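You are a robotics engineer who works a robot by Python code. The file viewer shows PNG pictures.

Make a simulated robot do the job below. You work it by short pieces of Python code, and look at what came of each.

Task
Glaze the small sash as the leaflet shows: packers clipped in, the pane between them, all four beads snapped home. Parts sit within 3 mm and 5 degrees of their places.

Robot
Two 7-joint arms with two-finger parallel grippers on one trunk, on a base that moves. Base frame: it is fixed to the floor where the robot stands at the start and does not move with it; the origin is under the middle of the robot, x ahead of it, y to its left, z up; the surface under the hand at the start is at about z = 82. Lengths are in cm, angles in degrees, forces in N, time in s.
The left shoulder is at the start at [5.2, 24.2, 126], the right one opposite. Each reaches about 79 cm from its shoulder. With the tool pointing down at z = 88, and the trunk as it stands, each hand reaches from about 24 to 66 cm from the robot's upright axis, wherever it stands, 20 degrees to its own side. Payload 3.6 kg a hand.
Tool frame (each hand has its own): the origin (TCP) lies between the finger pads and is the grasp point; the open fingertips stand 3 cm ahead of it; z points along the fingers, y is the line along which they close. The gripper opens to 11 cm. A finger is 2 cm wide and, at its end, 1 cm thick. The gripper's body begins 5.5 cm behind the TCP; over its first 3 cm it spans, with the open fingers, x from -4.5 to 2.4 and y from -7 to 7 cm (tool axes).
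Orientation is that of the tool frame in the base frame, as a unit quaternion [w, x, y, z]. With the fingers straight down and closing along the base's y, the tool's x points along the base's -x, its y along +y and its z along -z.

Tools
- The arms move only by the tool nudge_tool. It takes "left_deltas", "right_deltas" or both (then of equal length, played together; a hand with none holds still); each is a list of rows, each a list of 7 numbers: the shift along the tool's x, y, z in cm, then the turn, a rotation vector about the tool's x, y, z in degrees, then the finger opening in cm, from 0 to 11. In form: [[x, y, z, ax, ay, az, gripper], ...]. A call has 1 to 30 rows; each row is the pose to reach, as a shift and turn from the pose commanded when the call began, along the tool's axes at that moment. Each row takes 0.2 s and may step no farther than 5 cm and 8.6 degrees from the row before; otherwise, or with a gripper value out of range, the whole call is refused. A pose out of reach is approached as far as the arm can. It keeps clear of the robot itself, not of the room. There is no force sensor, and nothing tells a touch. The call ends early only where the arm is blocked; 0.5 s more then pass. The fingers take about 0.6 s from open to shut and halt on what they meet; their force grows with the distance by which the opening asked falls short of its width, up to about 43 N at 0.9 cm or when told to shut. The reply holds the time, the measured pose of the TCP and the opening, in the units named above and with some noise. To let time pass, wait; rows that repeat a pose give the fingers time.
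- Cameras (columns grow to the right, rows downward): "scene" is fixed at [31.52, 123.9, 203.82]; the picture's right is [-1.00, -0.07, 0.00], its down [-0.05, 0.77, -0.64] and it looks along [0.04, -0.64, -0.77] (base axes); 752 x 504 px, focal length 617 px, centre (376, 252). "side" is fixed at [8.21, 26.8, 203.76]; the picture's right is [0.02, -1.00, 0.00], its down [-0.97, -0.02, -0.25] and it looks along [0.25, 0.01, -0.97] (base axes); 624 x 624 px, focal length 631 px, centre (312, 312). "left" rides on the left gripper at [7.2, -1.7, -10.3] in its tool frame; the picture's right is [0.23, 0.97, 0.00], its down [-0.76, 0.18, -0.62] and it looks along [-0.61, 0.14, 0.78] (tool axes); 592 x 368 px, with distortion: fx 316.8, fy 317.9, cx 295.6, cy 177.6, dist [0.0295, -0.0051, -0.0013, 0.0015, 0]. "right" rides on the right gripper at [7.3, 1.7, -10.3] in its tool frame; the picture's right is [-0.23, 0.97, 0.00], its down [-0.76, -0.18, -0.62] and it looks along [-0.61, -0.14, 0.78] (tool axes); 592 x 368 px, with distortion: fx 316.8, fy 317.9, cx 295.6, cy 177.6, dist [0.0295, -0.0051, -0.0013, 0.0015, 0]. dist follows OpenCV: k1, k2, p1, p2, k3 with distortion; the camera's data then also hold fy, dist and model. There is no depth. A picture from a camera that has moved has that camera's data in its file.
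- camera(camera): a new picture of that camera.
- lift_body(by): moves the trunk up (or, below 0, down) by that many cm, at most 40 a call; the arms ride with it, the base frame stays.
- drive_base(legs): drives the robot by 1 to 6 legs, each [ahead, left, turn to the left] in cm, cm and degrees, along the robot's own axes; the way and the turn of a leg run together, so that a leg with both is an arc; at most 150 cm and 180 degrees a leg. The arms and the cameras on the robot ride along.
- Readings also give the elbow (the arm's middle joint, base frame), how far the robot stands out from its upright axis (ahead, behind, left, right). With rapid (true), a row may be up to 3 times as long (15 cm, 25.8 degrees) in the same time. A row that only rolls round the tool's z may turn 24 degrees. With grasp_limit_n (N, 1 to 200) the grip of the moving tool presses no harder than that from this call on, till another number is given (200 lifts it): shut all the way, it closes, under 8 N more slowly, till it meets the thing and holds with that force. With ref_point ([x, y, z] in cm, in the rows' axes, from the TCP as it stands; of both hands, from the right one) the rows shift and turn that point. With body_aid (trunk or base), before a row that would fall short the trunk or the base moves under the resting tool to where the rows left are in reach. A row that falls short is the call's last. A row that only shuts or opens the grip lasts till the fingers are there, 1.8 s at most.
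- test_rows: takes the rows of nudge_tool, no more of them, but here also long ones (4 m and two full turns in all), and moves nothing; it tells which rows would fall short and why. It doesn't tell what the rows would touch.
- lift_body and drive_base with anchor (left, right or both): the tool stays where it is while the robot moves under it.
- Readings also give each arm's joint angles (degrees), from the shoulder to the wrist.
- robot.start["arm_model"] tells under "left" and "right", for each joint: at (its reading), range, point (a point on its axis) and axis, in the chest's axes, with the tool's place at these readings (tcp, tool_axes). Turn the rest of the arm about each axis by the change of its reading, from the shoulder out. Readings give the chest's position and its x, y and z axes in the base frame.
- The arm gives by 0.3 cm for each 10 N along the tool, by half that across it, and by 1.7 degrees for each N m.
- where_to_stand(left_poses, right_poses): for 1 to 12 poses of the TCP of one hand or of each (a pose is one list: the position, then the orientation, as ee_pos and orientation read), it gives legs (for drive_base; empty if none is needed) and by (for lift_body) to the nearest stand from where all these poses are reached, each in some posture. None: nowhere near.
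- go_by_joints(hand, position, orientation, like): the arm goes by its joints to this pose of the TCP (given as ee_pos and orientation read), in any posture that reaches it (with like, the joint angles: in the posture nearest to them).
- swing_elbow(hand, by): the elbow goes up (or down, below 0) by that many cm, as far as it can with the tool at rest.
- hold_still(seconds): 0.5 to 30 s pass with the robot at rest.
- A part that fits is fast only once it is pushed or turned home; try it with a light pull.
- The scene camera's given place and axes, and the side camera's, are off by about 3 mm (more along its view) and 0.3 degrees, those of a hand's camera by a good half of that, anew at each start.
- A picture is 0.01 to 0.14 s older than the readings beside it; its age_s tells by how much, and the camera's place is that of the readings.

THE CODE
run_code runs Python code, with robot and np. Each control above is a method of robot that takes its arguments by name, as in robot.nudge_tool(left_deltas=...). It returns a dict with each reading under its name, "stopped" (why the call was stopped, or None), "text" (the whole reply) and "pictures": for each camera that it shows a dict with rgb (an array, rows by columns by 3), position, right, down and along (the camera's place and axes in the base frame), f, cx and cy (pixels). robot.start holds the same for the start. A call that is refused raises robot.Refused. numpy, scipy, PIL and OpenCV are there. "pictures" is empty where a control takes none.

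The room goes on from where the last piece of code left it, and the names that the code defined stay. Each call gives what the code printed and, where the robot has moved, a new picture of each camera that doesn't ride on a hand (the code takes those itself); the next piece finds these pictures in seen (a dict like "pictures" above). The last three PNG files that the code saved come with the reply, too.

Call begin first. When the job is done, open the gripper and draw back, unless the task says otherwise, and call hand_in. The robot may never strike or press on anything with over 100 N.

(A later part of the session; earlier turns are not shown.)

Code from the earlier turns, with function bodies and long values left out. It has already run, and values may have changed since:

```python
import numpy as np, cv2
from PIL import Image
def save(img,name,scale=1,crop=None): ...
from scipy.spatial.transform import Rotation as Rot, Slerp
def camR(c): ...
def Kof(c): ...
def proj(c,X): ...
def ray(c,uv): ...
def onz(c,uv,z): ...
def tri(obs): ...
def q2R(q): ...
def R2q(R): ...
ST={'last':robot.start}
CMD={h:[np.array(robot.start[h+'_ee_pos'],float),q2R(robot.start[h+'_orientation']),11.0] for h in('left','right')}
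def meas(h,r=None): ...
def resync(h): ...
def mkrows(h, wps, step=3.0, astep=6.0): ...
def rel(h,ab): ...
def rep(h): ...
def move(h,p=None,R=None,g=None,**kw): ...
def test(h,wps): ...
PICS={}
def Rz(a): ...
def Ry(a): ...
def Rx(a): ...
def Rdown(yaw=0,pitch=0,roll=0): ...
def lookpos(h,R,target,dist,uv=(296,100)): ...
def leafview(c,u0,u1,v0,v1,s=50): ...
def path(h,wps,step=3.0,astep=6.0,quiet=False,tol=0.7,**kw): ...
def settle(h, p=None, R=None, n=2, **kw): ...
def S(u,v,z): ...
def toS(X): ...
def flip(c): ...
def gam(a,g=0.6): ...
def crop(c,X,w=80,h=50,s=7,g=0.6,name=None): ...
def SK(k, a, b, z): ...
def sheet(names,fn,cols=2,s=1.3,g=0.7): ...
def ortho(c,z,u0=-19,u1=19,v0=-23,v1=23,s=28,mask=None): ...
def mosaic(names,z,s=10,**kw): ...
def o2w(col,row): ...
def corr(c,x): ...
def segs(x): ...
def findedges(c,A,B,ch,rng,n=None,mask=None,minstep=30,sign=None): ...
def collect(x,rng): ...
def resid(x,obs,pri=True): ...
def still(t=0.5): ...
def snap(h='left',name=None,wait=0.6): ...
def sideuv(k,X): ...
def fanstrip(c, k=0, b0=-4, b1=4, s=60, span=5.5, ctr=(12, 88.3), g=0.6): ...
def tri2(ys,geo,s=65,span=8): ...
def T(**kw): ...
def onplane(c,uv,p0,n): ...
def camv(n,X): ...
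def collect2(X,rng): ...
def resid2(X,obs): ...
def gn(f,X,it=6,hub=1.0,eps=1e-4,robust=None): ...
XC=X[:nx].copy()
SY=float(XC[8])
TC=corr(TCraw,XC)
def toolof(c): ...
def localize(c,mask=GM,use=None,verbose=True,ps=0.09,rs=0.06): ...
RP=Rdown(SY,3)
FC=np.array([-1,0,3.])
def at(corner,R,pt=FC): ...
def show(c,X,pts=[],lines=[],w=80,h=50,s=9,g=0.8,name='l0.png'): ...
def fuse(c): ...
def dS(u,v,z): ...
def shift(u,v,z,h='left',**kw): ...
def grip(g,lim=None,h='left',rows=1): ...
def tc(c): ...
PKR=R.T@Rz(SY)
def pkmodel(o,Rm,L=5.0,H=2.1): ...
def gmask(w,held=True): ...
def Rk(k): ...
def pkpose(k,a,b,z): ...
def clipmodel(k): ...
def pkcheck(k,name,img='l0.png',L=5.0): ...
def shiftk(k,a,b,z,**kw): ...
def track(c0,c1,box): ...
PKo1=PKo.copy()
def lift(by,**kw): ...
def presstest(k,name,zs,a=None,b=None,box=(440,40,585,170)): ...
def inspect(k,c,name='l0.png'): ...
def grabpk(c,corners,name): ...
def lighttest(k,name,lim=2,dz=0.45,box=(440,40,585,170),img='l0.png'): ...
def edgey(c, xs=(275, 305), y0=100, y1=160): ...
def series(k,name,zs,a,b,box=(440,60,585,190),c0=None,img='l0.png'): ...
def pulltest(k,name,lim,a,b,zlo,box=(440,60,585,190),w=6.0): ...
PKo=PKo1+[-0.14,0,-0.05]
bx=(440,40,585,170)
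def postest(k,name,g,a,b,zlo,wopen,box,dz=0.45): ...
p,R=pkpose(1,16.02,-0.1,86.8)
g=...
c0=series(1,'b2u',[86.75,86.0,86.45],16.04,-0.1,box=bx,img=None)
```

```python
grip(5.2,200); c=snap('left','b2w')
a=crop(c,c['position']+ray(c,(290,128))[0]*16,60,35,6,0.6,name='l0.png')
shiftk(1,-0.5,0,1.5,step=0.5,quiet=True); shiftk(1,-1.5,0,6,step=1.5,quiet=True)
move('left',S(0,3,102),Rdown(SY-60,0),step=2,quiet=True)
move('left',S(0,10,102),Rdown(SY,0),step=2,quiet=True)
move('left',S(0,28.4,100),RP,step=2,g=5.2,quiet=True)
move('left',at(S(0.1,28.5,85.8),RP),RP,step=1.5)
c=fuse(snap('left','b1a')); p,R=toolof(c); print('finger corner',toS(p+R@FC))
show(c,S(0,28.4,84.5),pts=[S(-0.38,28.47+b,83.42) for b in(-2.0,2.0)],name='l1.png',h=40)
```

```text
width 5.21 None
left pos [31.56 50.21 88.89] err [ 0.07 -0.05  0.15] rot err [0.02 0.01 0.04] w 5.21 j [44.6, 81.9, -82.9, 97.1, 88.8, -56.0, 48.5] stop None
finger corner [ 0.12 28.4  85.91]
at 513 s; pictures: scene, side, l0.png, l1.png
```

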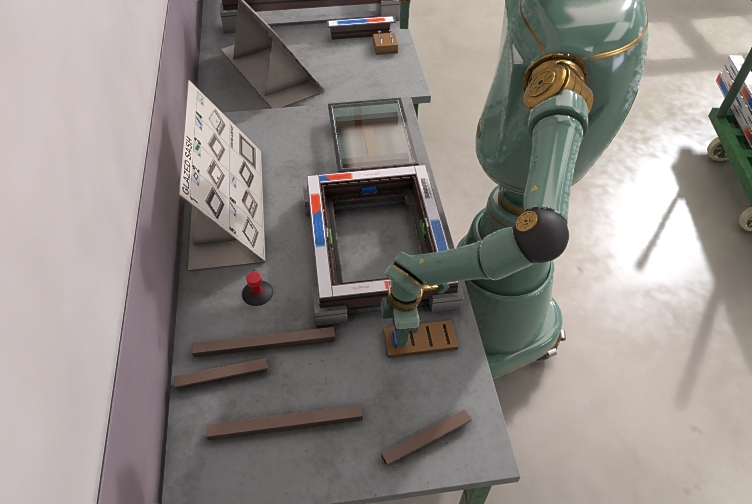

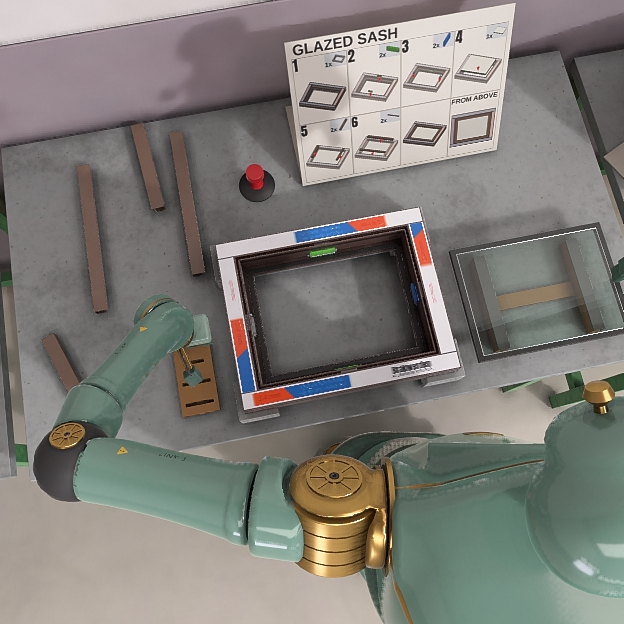

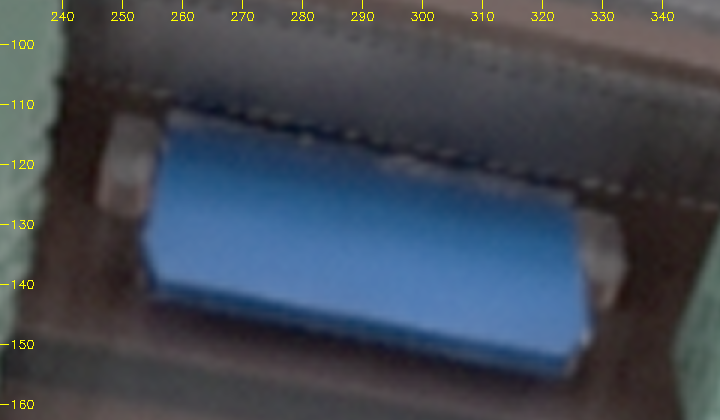

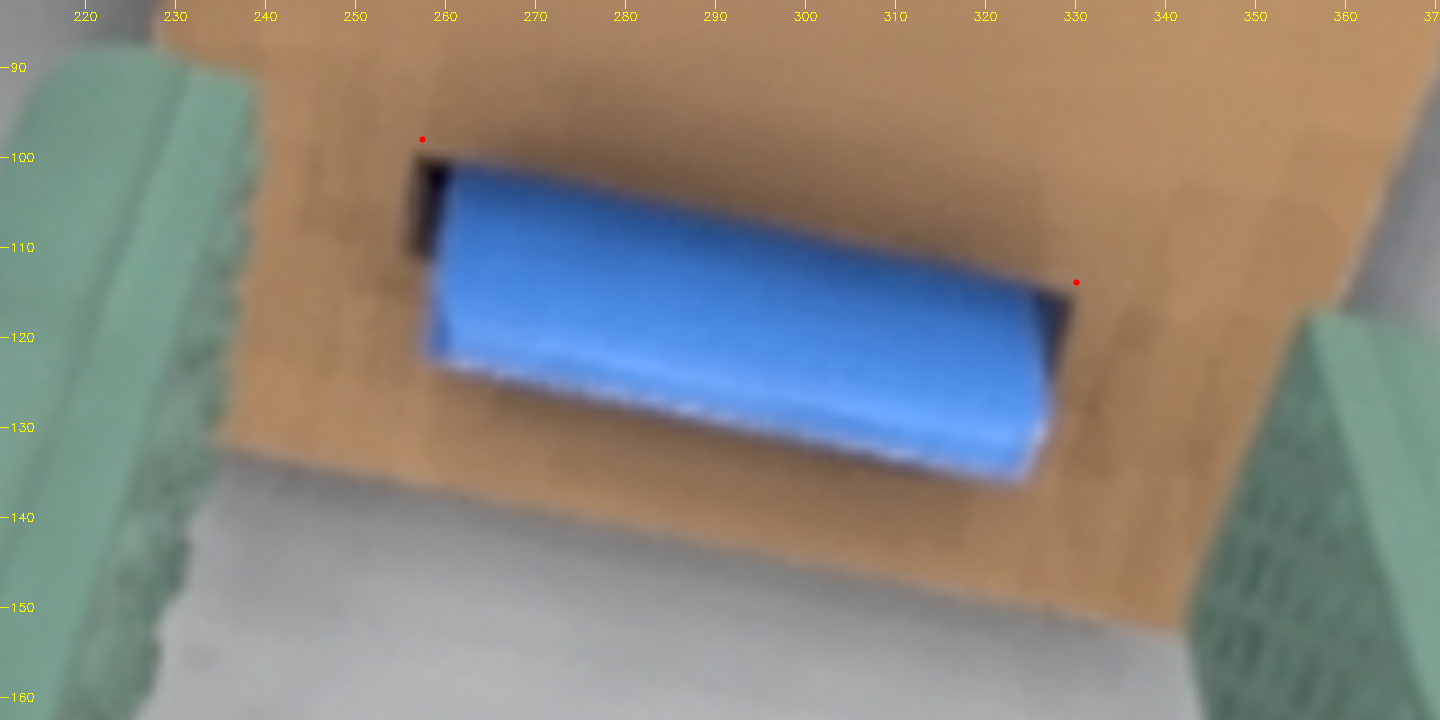

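```python
def grabpk(c,corners,name,off=0.47):
    p,R=toolof(c); fc=toS(p+R@FC)
    sl=toS(onz(c,corners,83.42)); print(sl,np.linalg.norm(sl[0]-sl[1]))
    d=np.array([sl[:,0].mean()+off,sl[:,1].mean(),84.05])-fc; print('shift',d)
    shift(*d,step=0.5)
    grip(0,30)
    cg=fuse(snap('left',name+'c')); p,R=toolof(cg); print('finger corner',toS(p+R@FC),ST['last']['left_width'])
    a=crop(cg,cg['position']+ray(cg,(290,130))[0]*16,75,35,9,0.8)[0]
    shift(0,0,1.5,step=0.4,quiet=True); shift(0,0,12,step=2,quiet=True)
    move('left',S(-2,5,101),RP,step=2.5)
    c=snap('left',name+'d')
    b=show(tc(c),TC['position']+ray(TC,(290,130))[0]*16,lines=pkmodel(PKo,PKR,3.6,2.0),w=75,h=35,name=None)
    Image.fromarray(np.vstack([a,b])).save('l0.png')
grabpk(c,[(256.8,99.5),(330,116)],'b1')
p,R=pkpose(3,15.3,0,93); p2,_=pkpose(3,16.1,0,86)
test('left',[(S(0,5,101),Rdown(SY+45,3),None),(p,R,None),(p2,R,None)])
print(robot.where_to_stand(left_poses=[list(p)+R2q(R),list(p2)+R2q(R)])['text'])
```

```text
[[-0.29 26.45 83.42]
 [-0.25 30.51 83.42]] 4.057016735344031
shift [ 0.08  0.07 -1.86]
left pos [31.69 50.31 87.09] err [ 0.14 -0.04  0.21] rot err [0.02 0.01 0.04] w 5.21 j [43.4, 79.6, -83.3, 93.8, 88.1, -53.9, 47.2] stop None
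width 3.5 None
finger corner [ 0.29 28.54 84.09] 3.5
left pos [ 36.12  27.24 100.95] err [ 0.48  0.13 -0.05] rot err [-0.12  0.22 -0.07] w 3.5 j [60.7, 62.6, -76.6, 123.9, 98.0, -101.7, 104.7] stop None
every row is in reach
legs: []
by: 0.0
at 522 s; pictures: scene, side, l0.png
```

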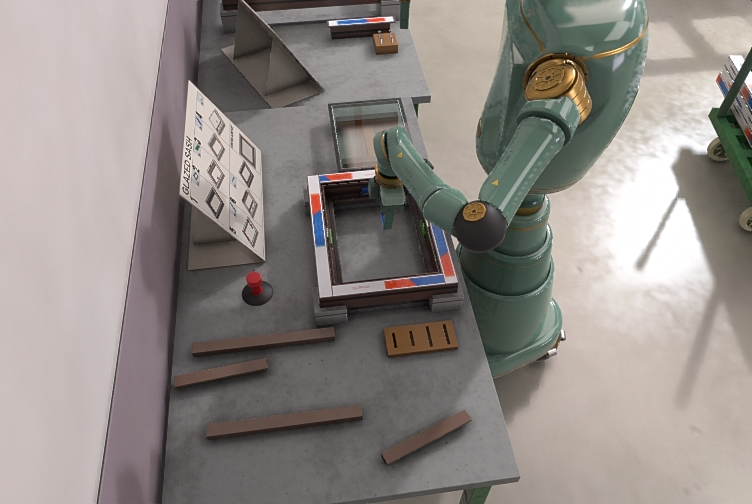

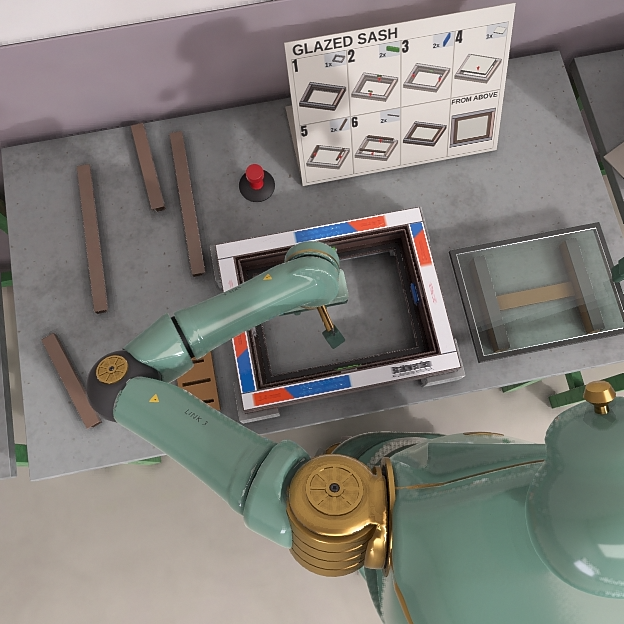

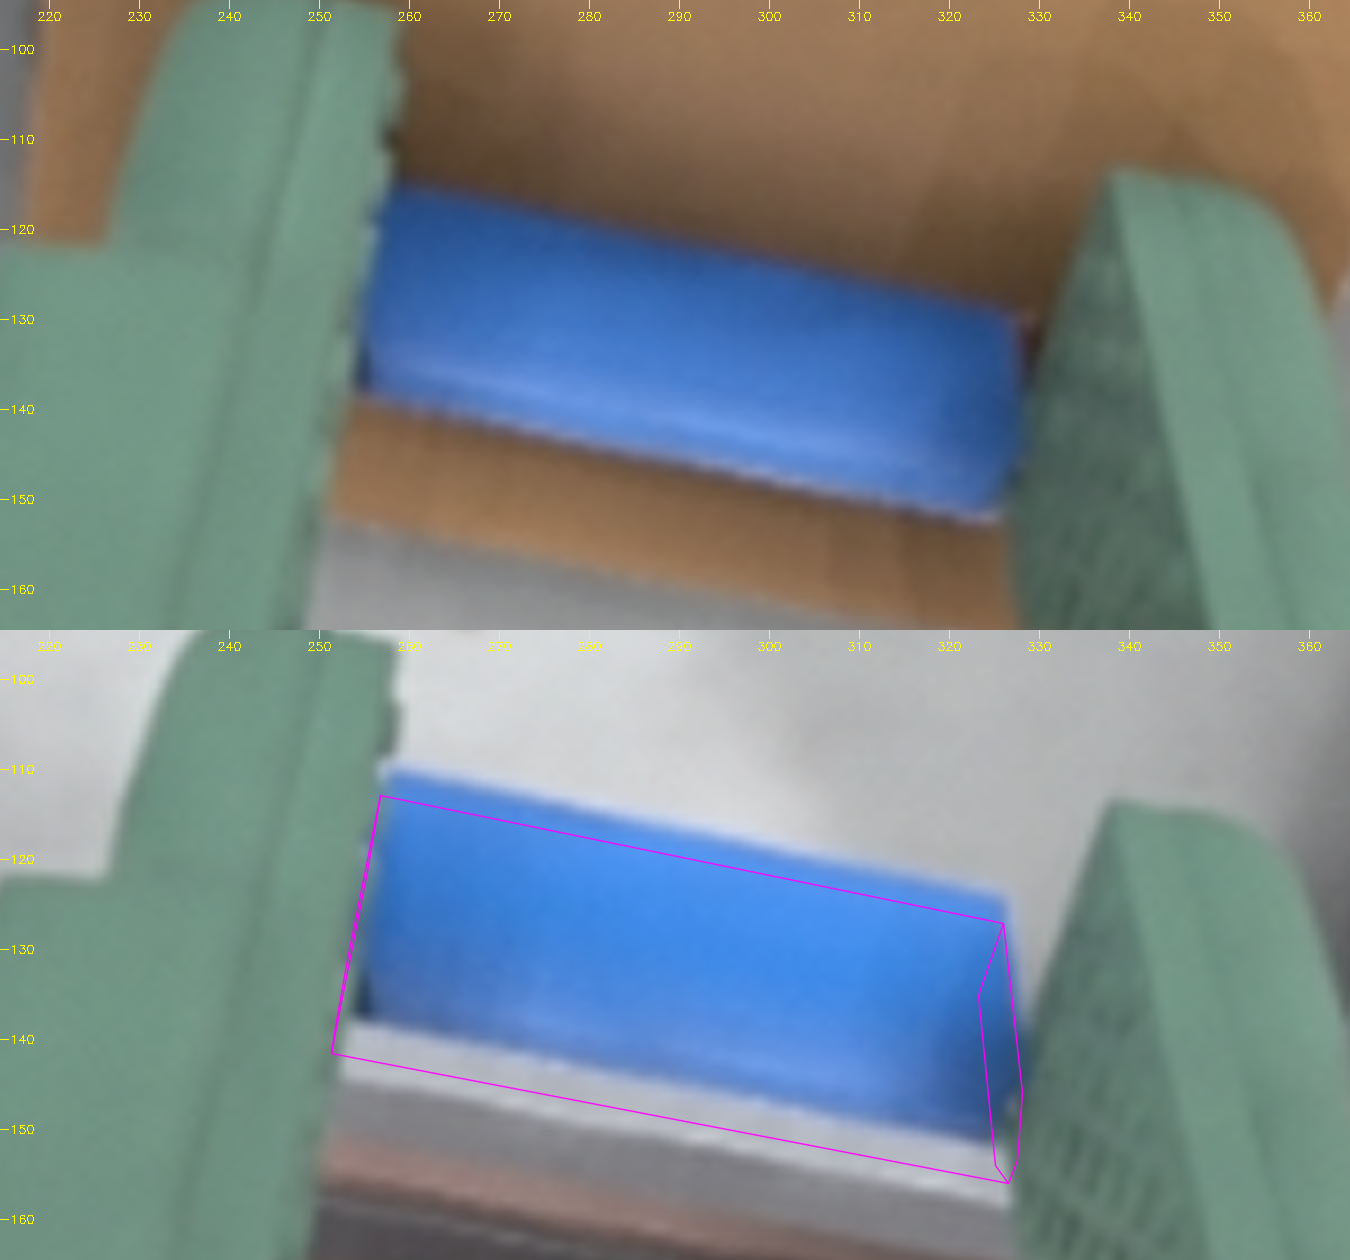

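```python
PKo=PKo1+[0.02,0,0]
p,R=pkpose(3,14.5,0,93); p2,_=pkpose(3,15.3,0,89)
move('left',S(0,5,101),Rdown(SY+45,3),step=2,astep=4)
move('left',p+[0,0,3],R,step=1.5,astep=3)
move('left',p,R,step=1.5)
move('left',p2,R,step=1)
c,m,o=pkcheck(3,'b1e',L=3.6)
```

```text
left pos [ 37.74  27.48 101.16] err [ 0.15 -0.06  0.16] rot err [-0.16 -0.09 -0.09] w 3.5 j [64.3, 60.1, -78.9, 119.4, 100.6, -103.7, 149.0] stop None
left pos [ 35.74  35.76 100.4 ] err [-0.01 -0.    0.21] rot err [-0.4   0.   -0.27] w 3.5 j [115.6, 63.5, -144.8, 117.3, 100.0, -67.4, 172.3] stop None
left pos [35.86 35.86 97.21] err [0.11 0.1  0.02] rot err [-0.4   0.   -0.27] w 3.5 j [109.1, 60.4, -144.9, 113.7, 95.2, -61.0, 172.1] stop None
left pos [35.59 36.67 93.28] err [0.01 0.13 0.09] rot err [ 0.08  0.05 -0.27] w 3.5 j [98.0, 60.7, -138.3, 108.9, 90.1, -59.5, 171.4] stop None
loc [(1, 8), (2, 22), (5, 4), (13, 8), (15, 6)] dx [-0.05 -0.05 -0.36 -0.03 -0.02  0.03] res 0.25
packer at [14.96 -0.12 89.46] cmd [15.3 -0.  89. ] read [15.43  0.   89.11] rot [ 0.03 -0.12 -0.25] w 3.5
at 531 s; pictures: scene, side, l0.png
```

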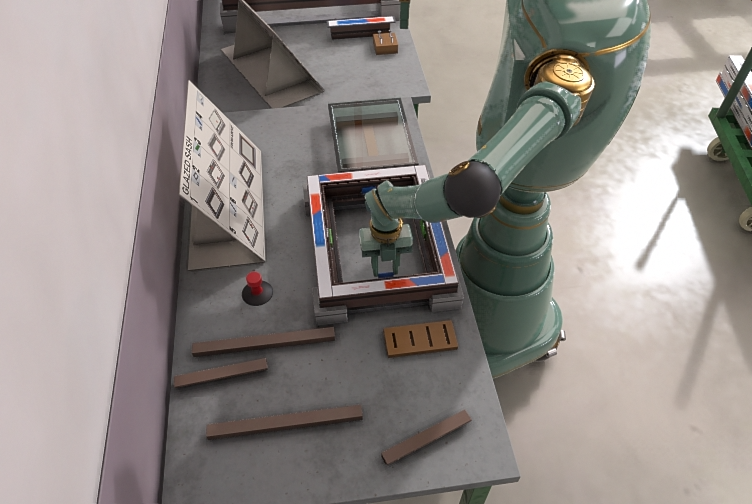

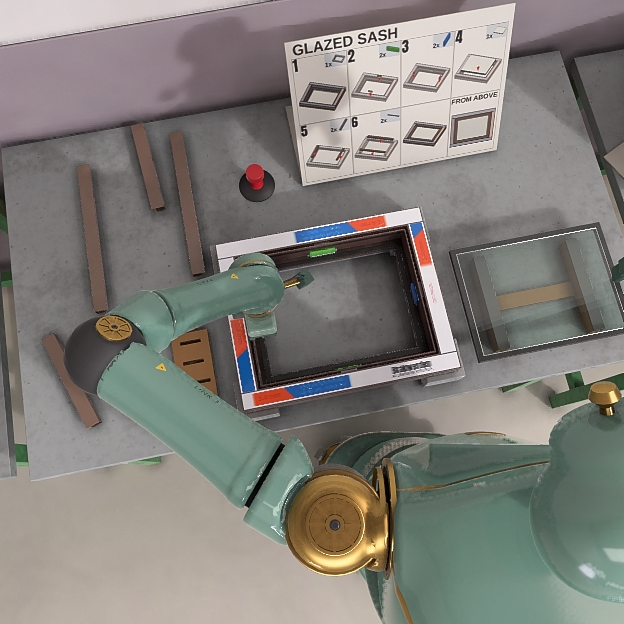

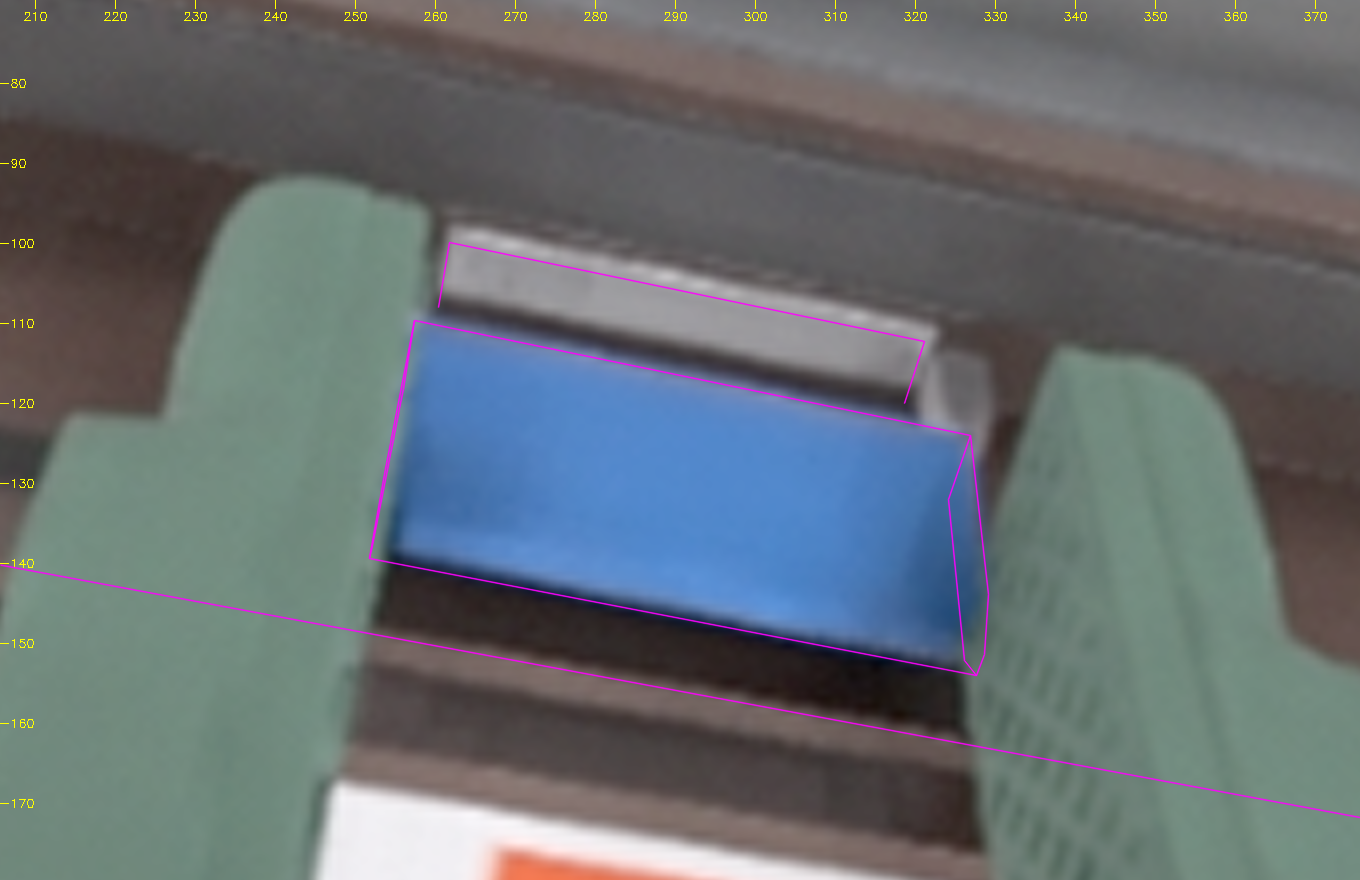

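```python
def pkcheck(k,name,img='l0.png',L=5.0,use=None,new=True):
    c=snap('left',name) if new else corr(PICS[name]['raw'],XC)
    w=ST['last']['left_width']; m=gmask(w); c=localize(c,mask=m,use=use); 
    p,R=toolof(c); o=p+R@PKo; print('packer at',sideuv(k,o),'cmd',sideuv(k,CMD['left'][0]+CMD['left'][1]@PKo),'read',sideuv(k,meas('left')[0]+R@PKo),'rot',np.degrees(Rot.from_matrix(Rk(k).T@R@PKR).as_rotvec()),'w',w)
    show(c,o,lines=pkmodel(o,R@PKR,L)+clipmodel(k),w=85,h=55,s=8,g=0.65,name=img)
    return c,m,sideuv(k,o)
c,m,o=pkcheck(3,'b1e',L=3.6,use=[2,13,14],new=False,img=None)
shiftk(3,15.8-max(o[0],15.35),-o[1],-1.25,step=0.3)
c,m,o=pkcheck(3,'b1f',L=3.6,use=[2,13,14])
```

```text
loc [(2, 23), (13, 8)] dx [-0.08 -0.06 -0.01 -0.01  0.01  0.03] res 0.09
packer at [15.2  -0.11 89.2 ] cmd [15.3 -0.  89. ] read [15.43  0.   89.11] rot [ 0.02 -0.14 -0.27] w 3.5
left pos [35.46 36.87 91.95] err [ 0.08 -0.09  0.01] rot err [ 0.08  0.05 -0.27] w 3.5 j [90.2, 63.4, -129.5, 107.8, 88.5, -62.9, 170.8] stop None
loc [(2, 23), (13, 5)] dx [ 0.05  0.06  0.    0.   -0.01  0.03] res 0.08
packer at [15.59 -0.01 87.8 ] cmd [15.75  0.11 87.75] read [15.63  0.06 87.75] rot [ 0.1  -0.09 -0.21] w 3.5
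at 533 s; pictures: scene, side, l0.png
```

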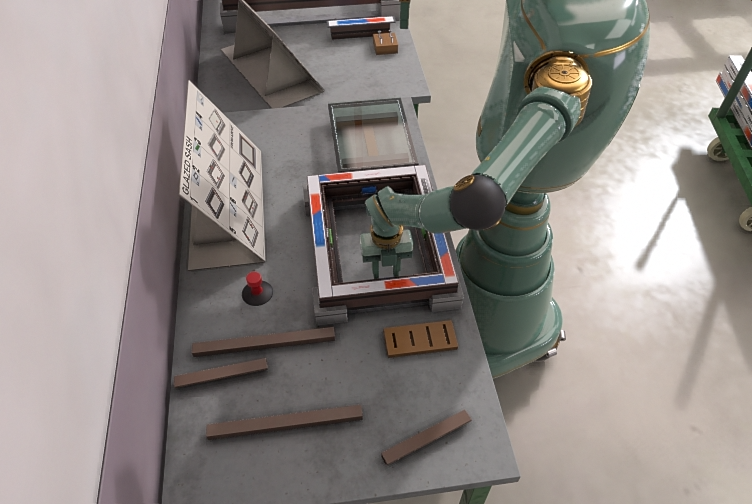

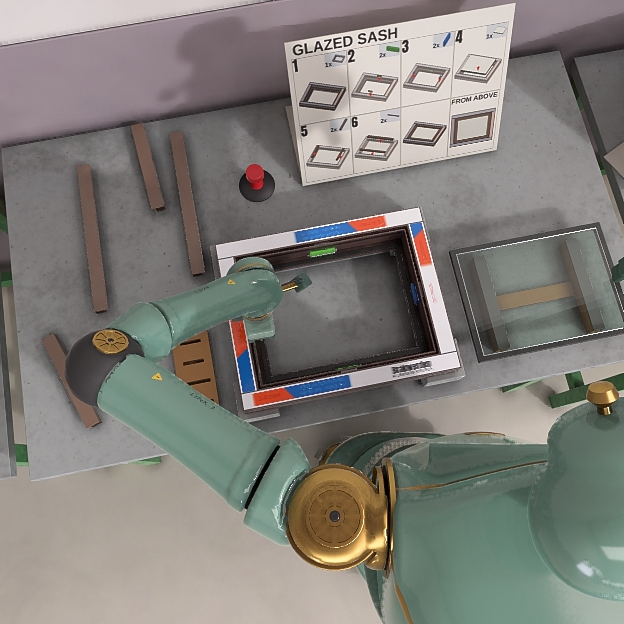

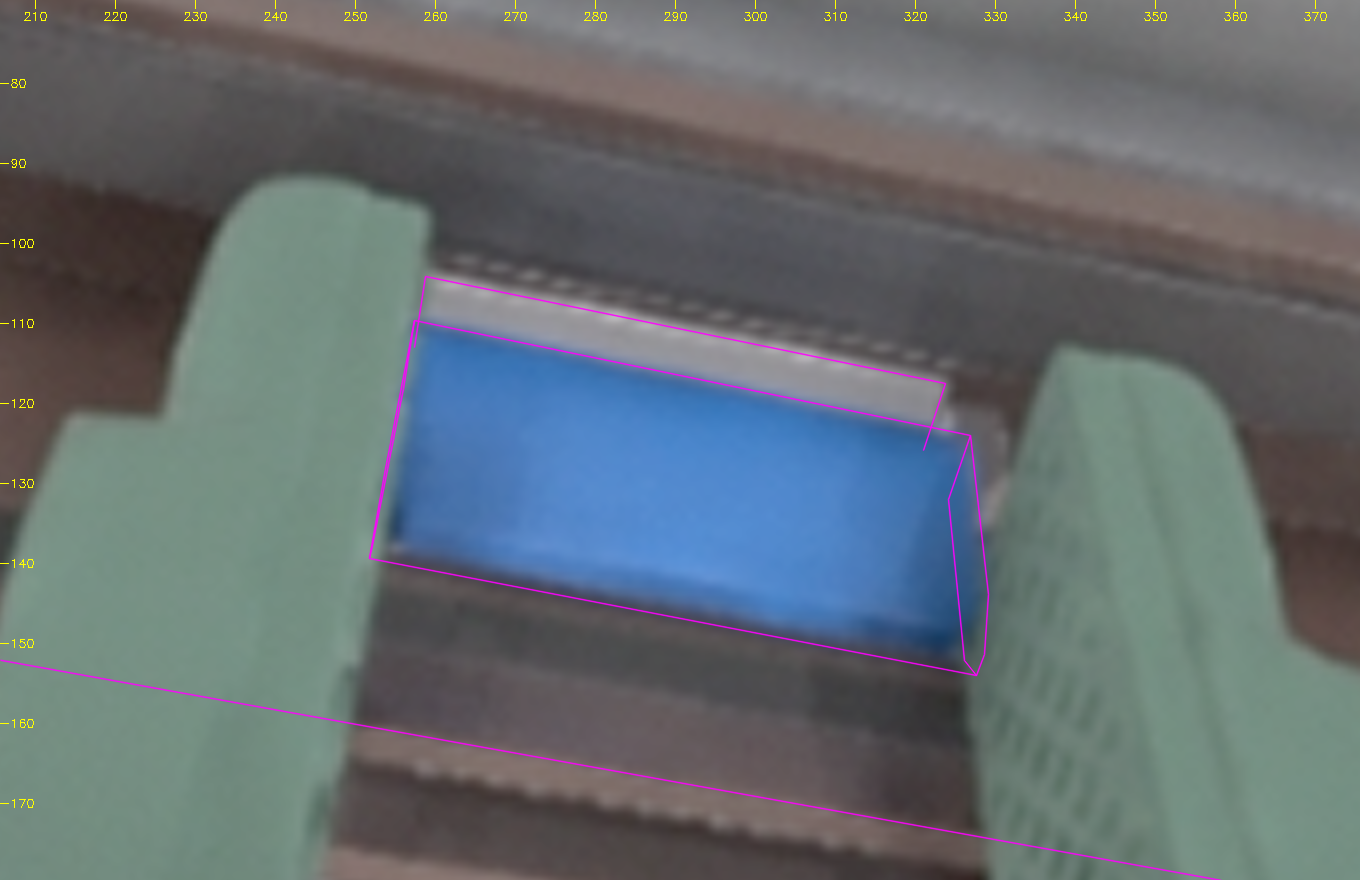

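```python
shiftk(3,0.3,0,-0.1,step=0.15,quiet=True)
c,m,o=pkcheck(3,'b1g',L=3.6,use=[2,13,14],img='l1.png')
shiftk(3,0,float(np.clip(-o[1],-0.1,0.1))*0.7,-0.85,step=0.12)
c,m,o=pkcheck(3,'b1h',L=3.6,use=[2,13,14])
```

```text
loc [(2, 11), (13, 4)] dx [ 0.03  0.06  0.    0.   -0.    0.02] res 0.21
packer at [15.75  0.02 87.6 ] cmd [16.05  0.11 87.65] read [15.95  0.07 87.6 ] rot [ 0.23  0.07 -0.11] w 3.5
left pos [35.35 37.27 91.04] err [0.02 0.01 0.05] rot err [-0.    0.12  0.05] w 3.5 j [84.4, 64.0, -124.3, 105.6, 87.6, -63.1, 169.1] stop None
loc [(2, 21), (13, 2)] dx [-0.04  0.02 -0.   -0.    0.01  0.02] res 0.10
packer at [15.82 -0.04 86.96] cmd [16.05  0.09 86.8 ] read [16.05  0.08 86.84] rot [ 0.19  0.09 -0.11] w 3.5
at 538 s; pictures: scene, side, l1.png, l0.png
```

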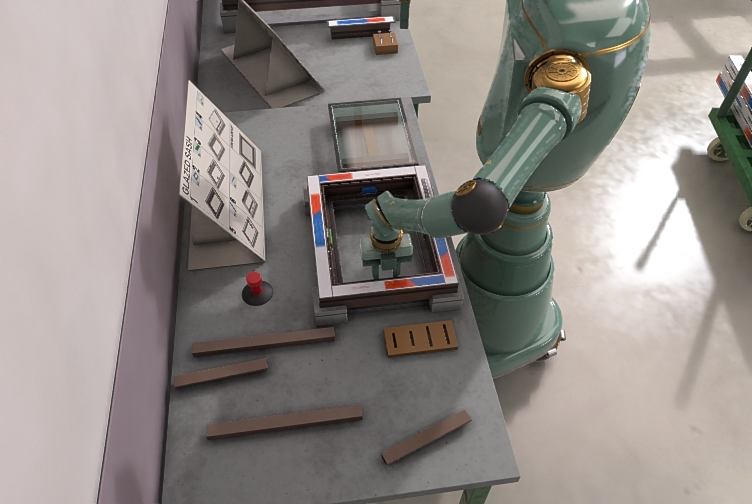

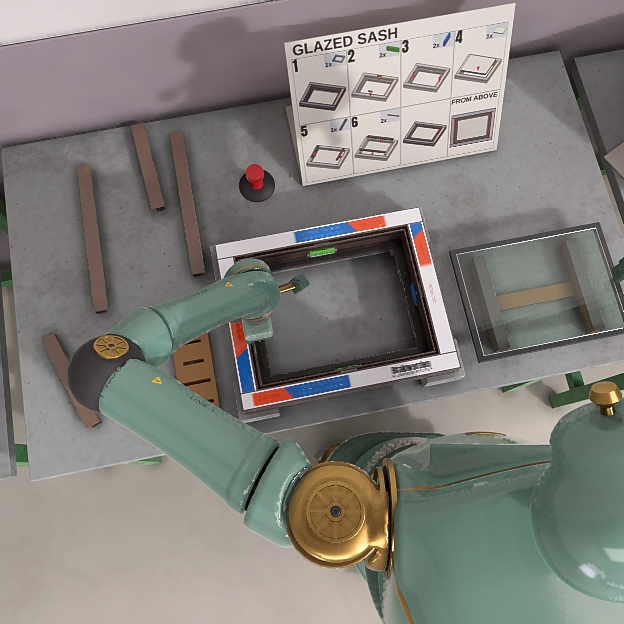

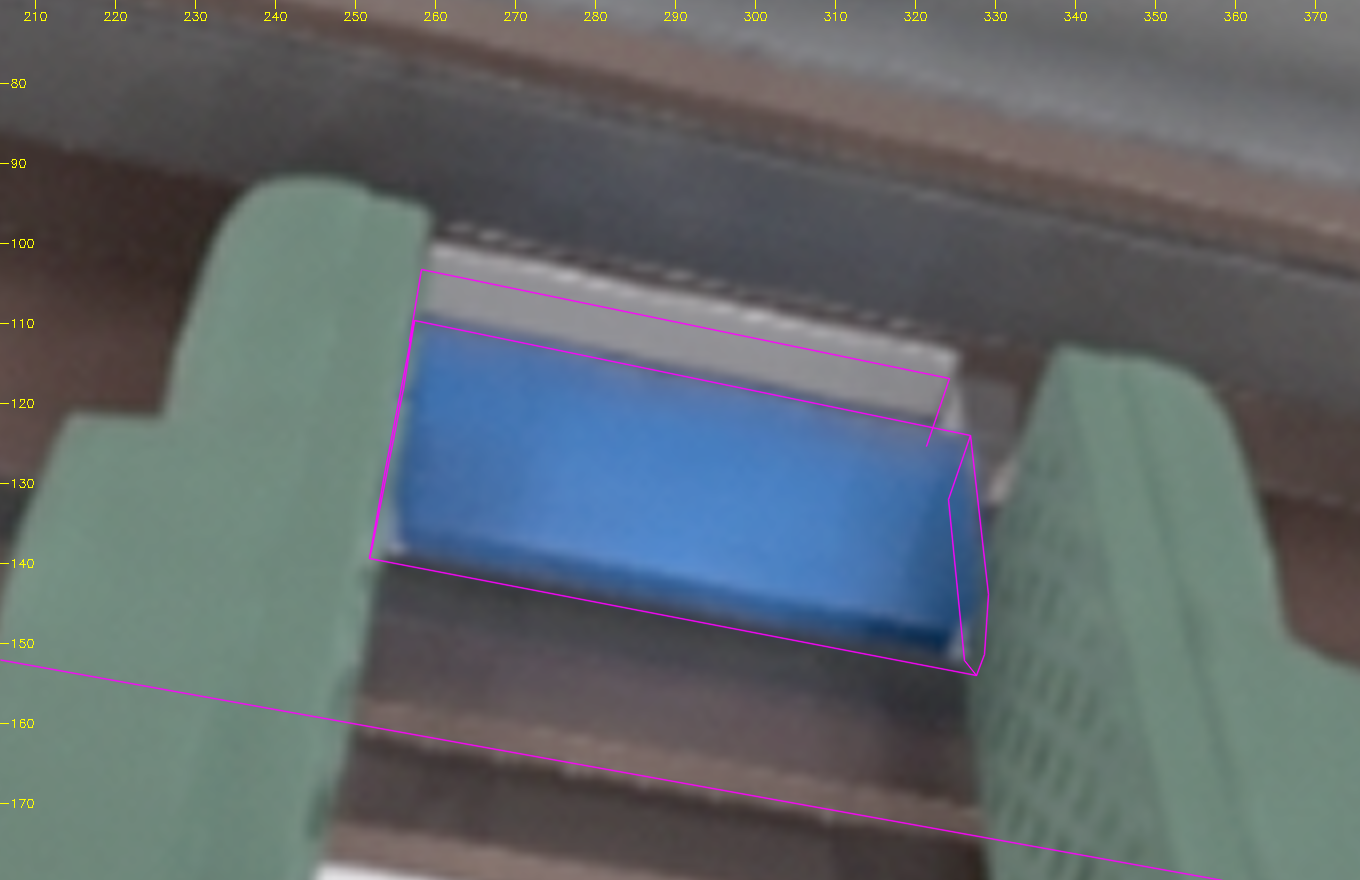

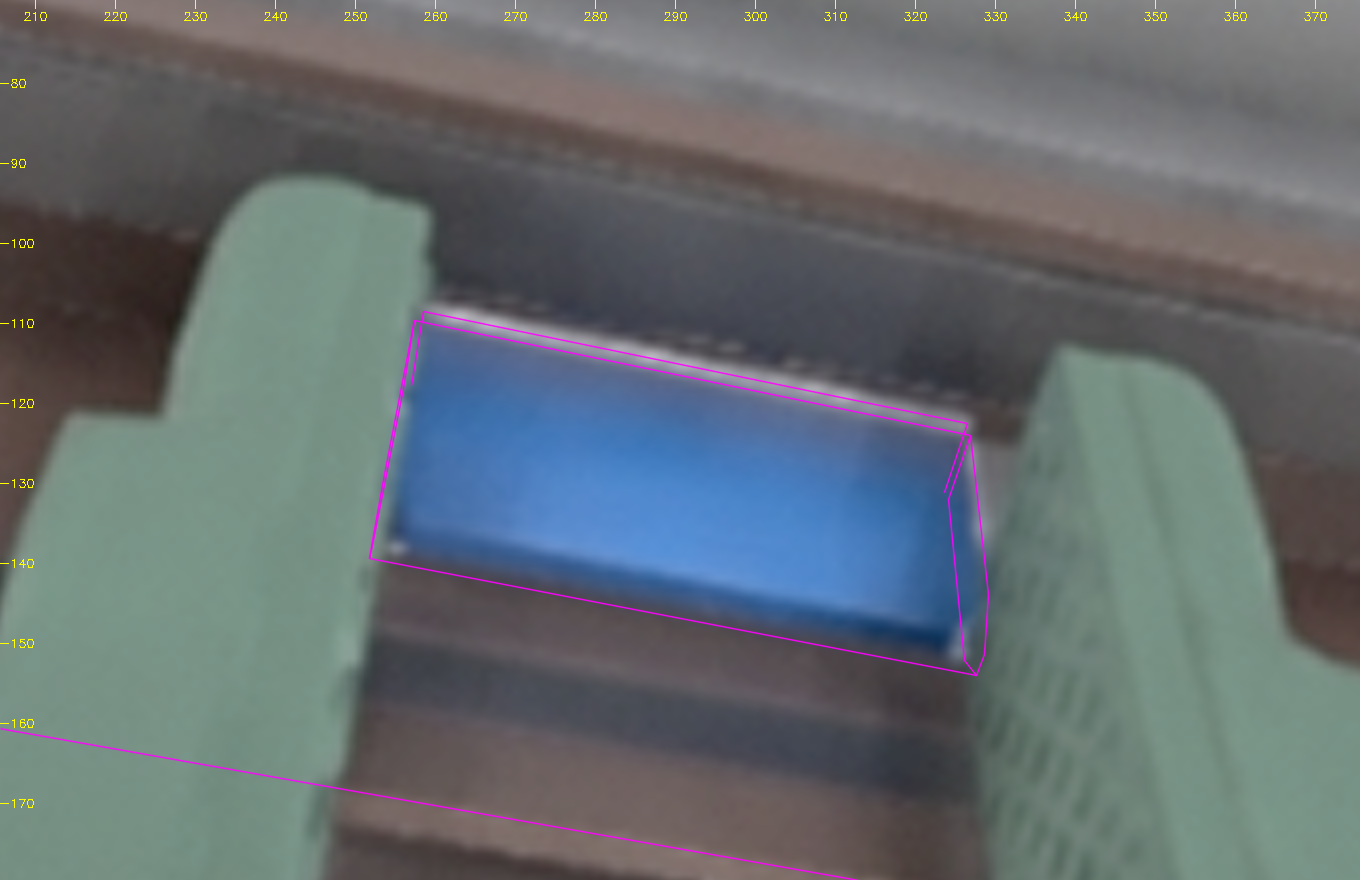

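```python
p,R=pkpose(3,16.05,0.1,86.65); move('left',p,R,step=0.1,quiet=True)
grip(4.2); c0=snap('left','b1j0')
shiftk(3,-0.2,0,0,step=0.1,quiet=True); c1=snap('left','b1j1')
grip(0,7); grip(0,35); c2=snap('left','b1j2')
print(track(c0,c1,bx),edgey(c0),edgey(c1),edgey(c2))
Image.fromarray(np.hstack([crop(c,c['position']+ray(c,(290,128))[0]*16,45,35,6,0.6)[0] for c in(c0,c1,c2)])).save('l2.png')
PKo=PKo+[-0.18,0,0]
c0=series(3,'b1k',[86.85,86.6,85.95,86.45],16.17,0.1,box=bx,img='l1.png')
r=postest(3,'b1v',3.62,16.1,0.1,86.55,4.1,bx)
Image.fromarray(np.hstack([crop(c,c['position']+ray(c,(290,128))[0]*16,60,35,6,0.6)[0] for c in(PICS['b1va'],PICS['b1vb'])])).save('l0.png')
```

```text
width 4.2 None
width 3.52 None
width 3.47 None
[-1.52  0.49] [119.8 149.4] [121.2 150.9] [121.6 151.5]
cmd 86.85 read [16.16  0.16 86.97] scene px [0. 0.] packer rows [121.5 151.5] w 3.47 trunk -43.9
cmd 86.6 read [16.23  0.12 86.79] scene px [2.31 2.01] packer rows [121.6 151.4] w 3.47 trunk -43.9
cmd 85.95 read [16.1   0.13 86.63] scene px [3.8 3.2] packer rows [121.3 151.4] w 3.47 trunk -43.9
cmd 86.45 read [16.11  0.12 86.64] scene px [3.83 3.1 ] packer rows [121.4 151.4] w 3.47 trunk -43.9
width 4.09 None
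width 3.6 None
ask 3.62 w 3.6 3.6 scene [-3.82 -5.52] packer in hand [-1.  -0.7] ROSE
at 555 s; pictures: scene, side, l2.png, l1.png, l0.png
```

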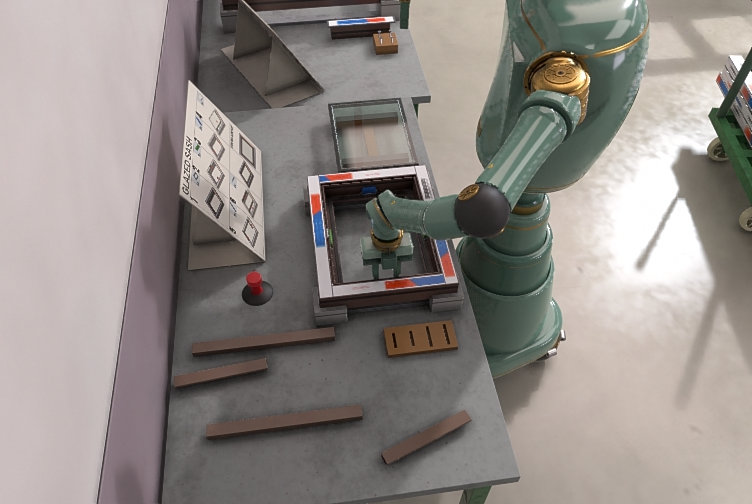

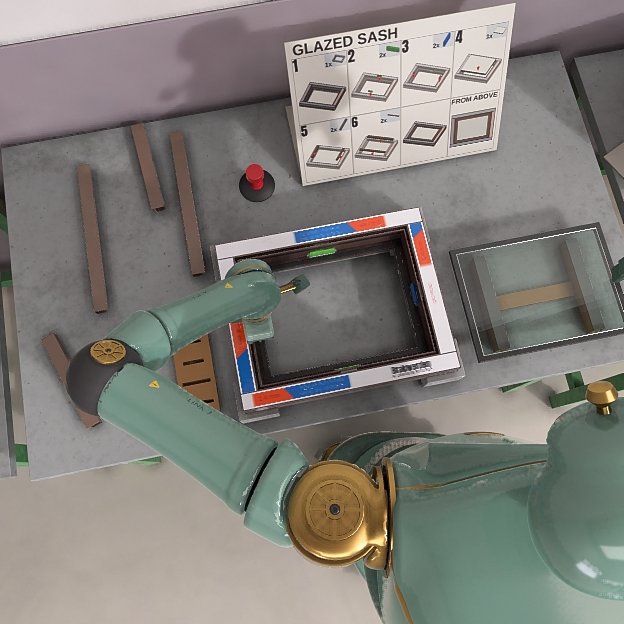

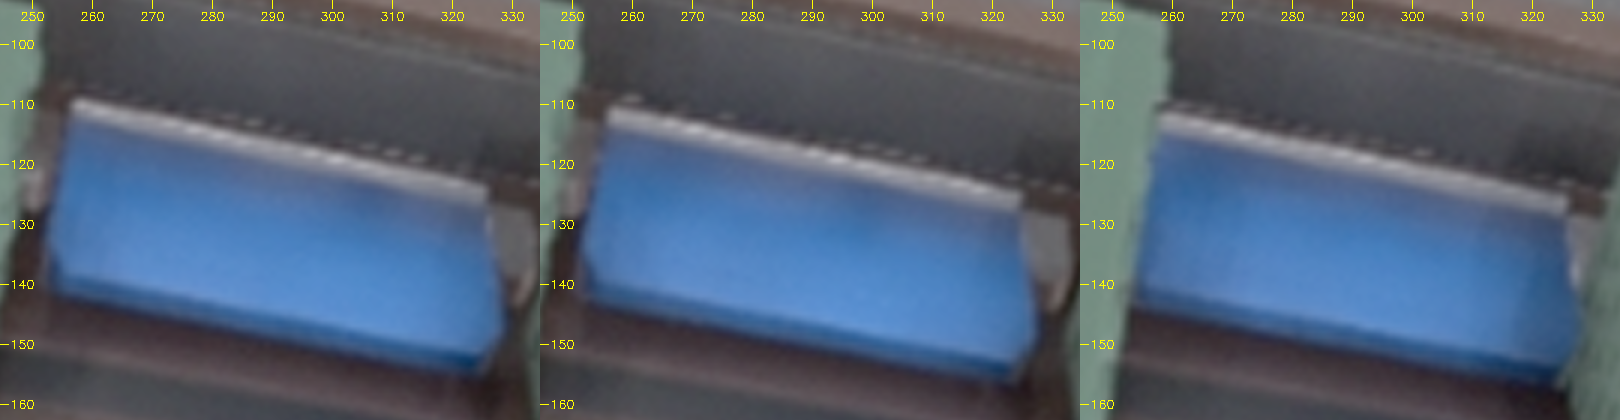

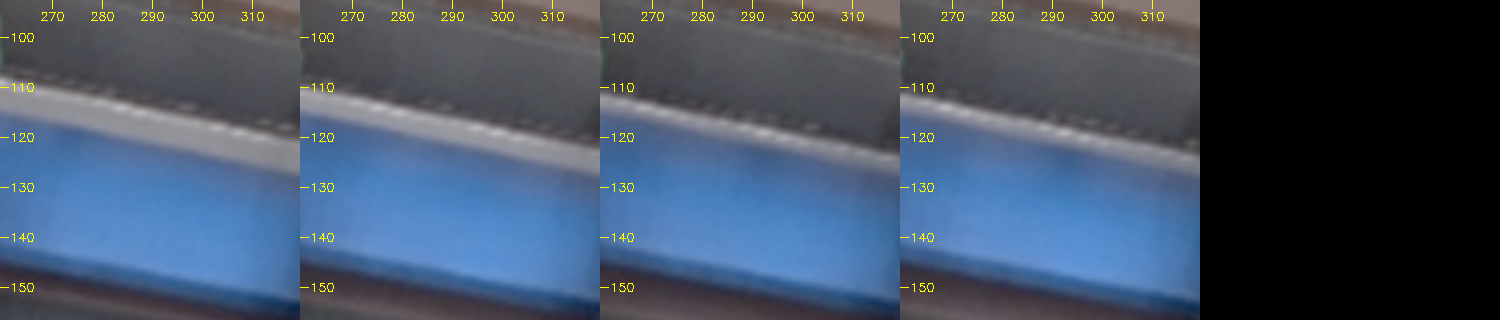

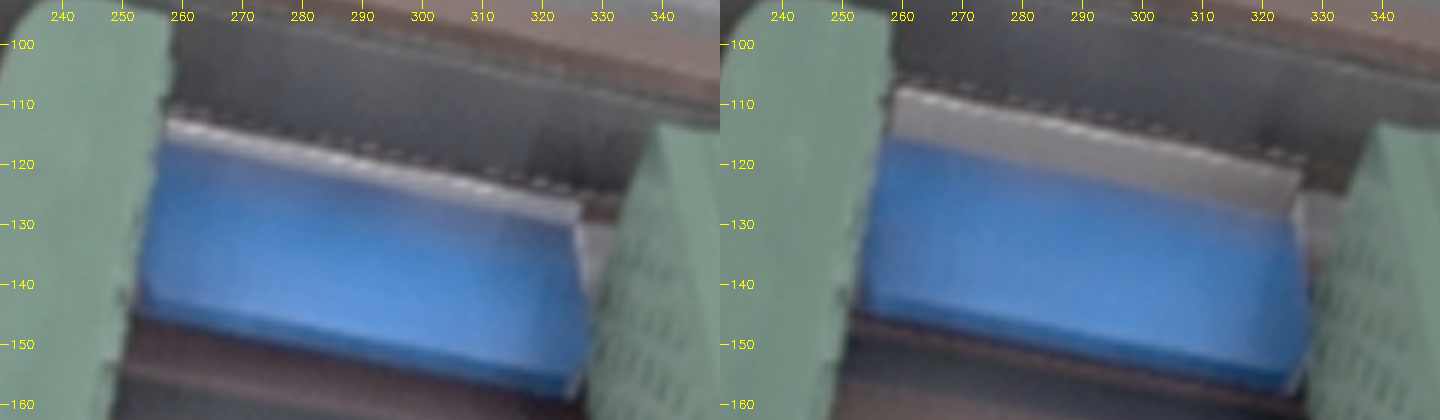

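```python
grip(0,35)
c0=series(3,'b1l',[86.7,85.9,86.35],16.15,0.08,box=bx,img=None)
grip(4.1,200)
p,R=pkpose(3,16.12,0.08,86.5); move('left',p,R,step=0.15,quiet=True)
grip(3.65)
c0=series(3,'b1m',[86.5,86.62,86.72,86.82],16.12,0.08,box=bx,img='l1.png')
```

```text
width 3.5 None
cmd 86.7 read [16.09  0.04 86.79] scene px [0. 0.] packer rows [122.6 152.4] w 3.5 trunk -43.9
cmd 85.9 read [16.08  0.19 86.65] scene px [1.35 2.67] packer rows [122.6 152.6] w 3.5 trunk -43.9
cmd 86.35 read [16.09  0.17 86.66] scene px [0.89 2.78] packer rows [122.5 152.6] w 3.5 trunk -43.9
width 4.08 None
width 3.7 None
cmd 86.5 read [16.01 -0.04 86.53] scene px [0. 0.] packer rows [123.2 153.2] w 3.7 trunk -43.9
cmd 86.62 read [16.19 -0.03 86.58] scene px [-0.92 -1.24] packer rows [121.8 151.8] w 3.7 trunk -43.9
cmd 86.72 read [16.21  0.03 86.72] scene px [-2.46 -4.52] packer rows [118.5 148. ] w 3.7 trunk -43.9
cmd 86.82 read [16.24  0.19 86.97] scene px [-4.06 -6.07] packer rows [117.1 146.4] w 3.7 trunk -43.9
at 567 s; pictures: scene, side, l1.png
```

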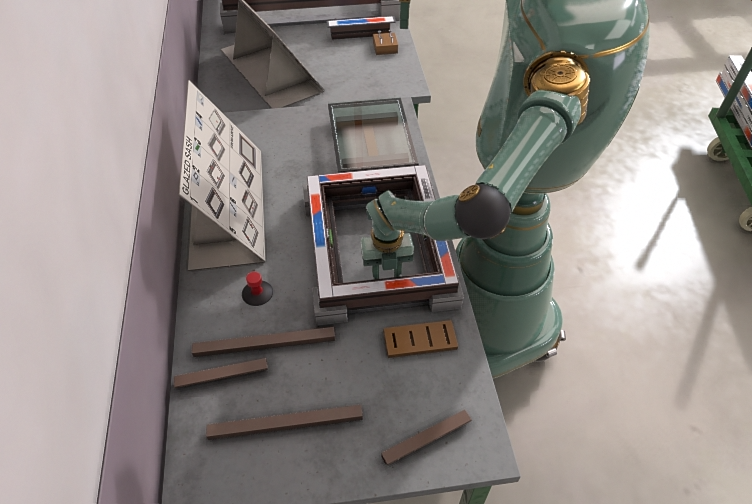

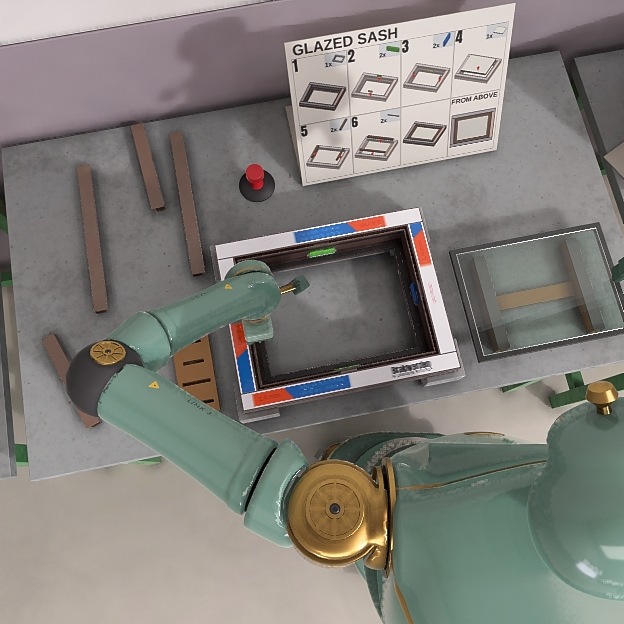

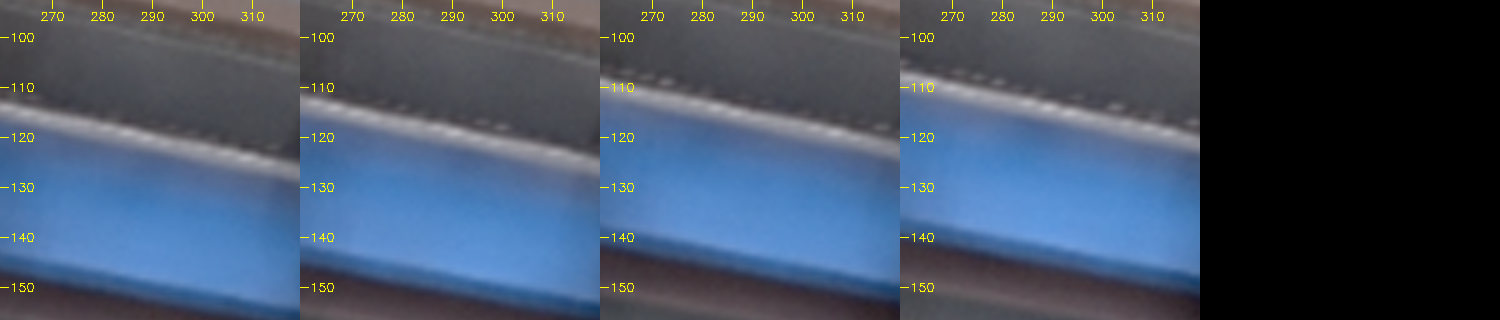

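```python
p,R=pkpose(3,16.1,0.08,86.5); move('left',p,R,step=0.15,quiet=True)
c=snap('left','b1n'); crop(c,c['position']+ray(c,(290,128))[0]*16,60,35,6,0.6,name='l0.png')
grip(0,1)
c0=series(3,'b1o',[86.5,86.62,86.72,86.82],16.1,0.08,box=bx,img='l1.png')
```

```text
width 3.56 None
cmd 86.5 read [16.07  0.12 86.73] scene px [0. 0.] packer rows [121.3 151. ] w 3.56 trunk -43.9
cmd 86.62 read [16.07  0.12 86.73] scene px [-0.12 -0.1 ] packer rows [121.3 151.1] w 3.56 trunk -43.9
cmd 86.72 read [16.05  0.11 86.75] scene px [-0.7  -0.24] packer rows [121.2 150.9] w 3.56 trunk -43.9
cmd 86.82 read [16.11  0.11 86.73] scene px [-1.23 -0.91] packer rows [120.4 150.1] w 3.56 trunk -43.9
at 575 s; pictures: scene, side, l0.png, l1.png
```

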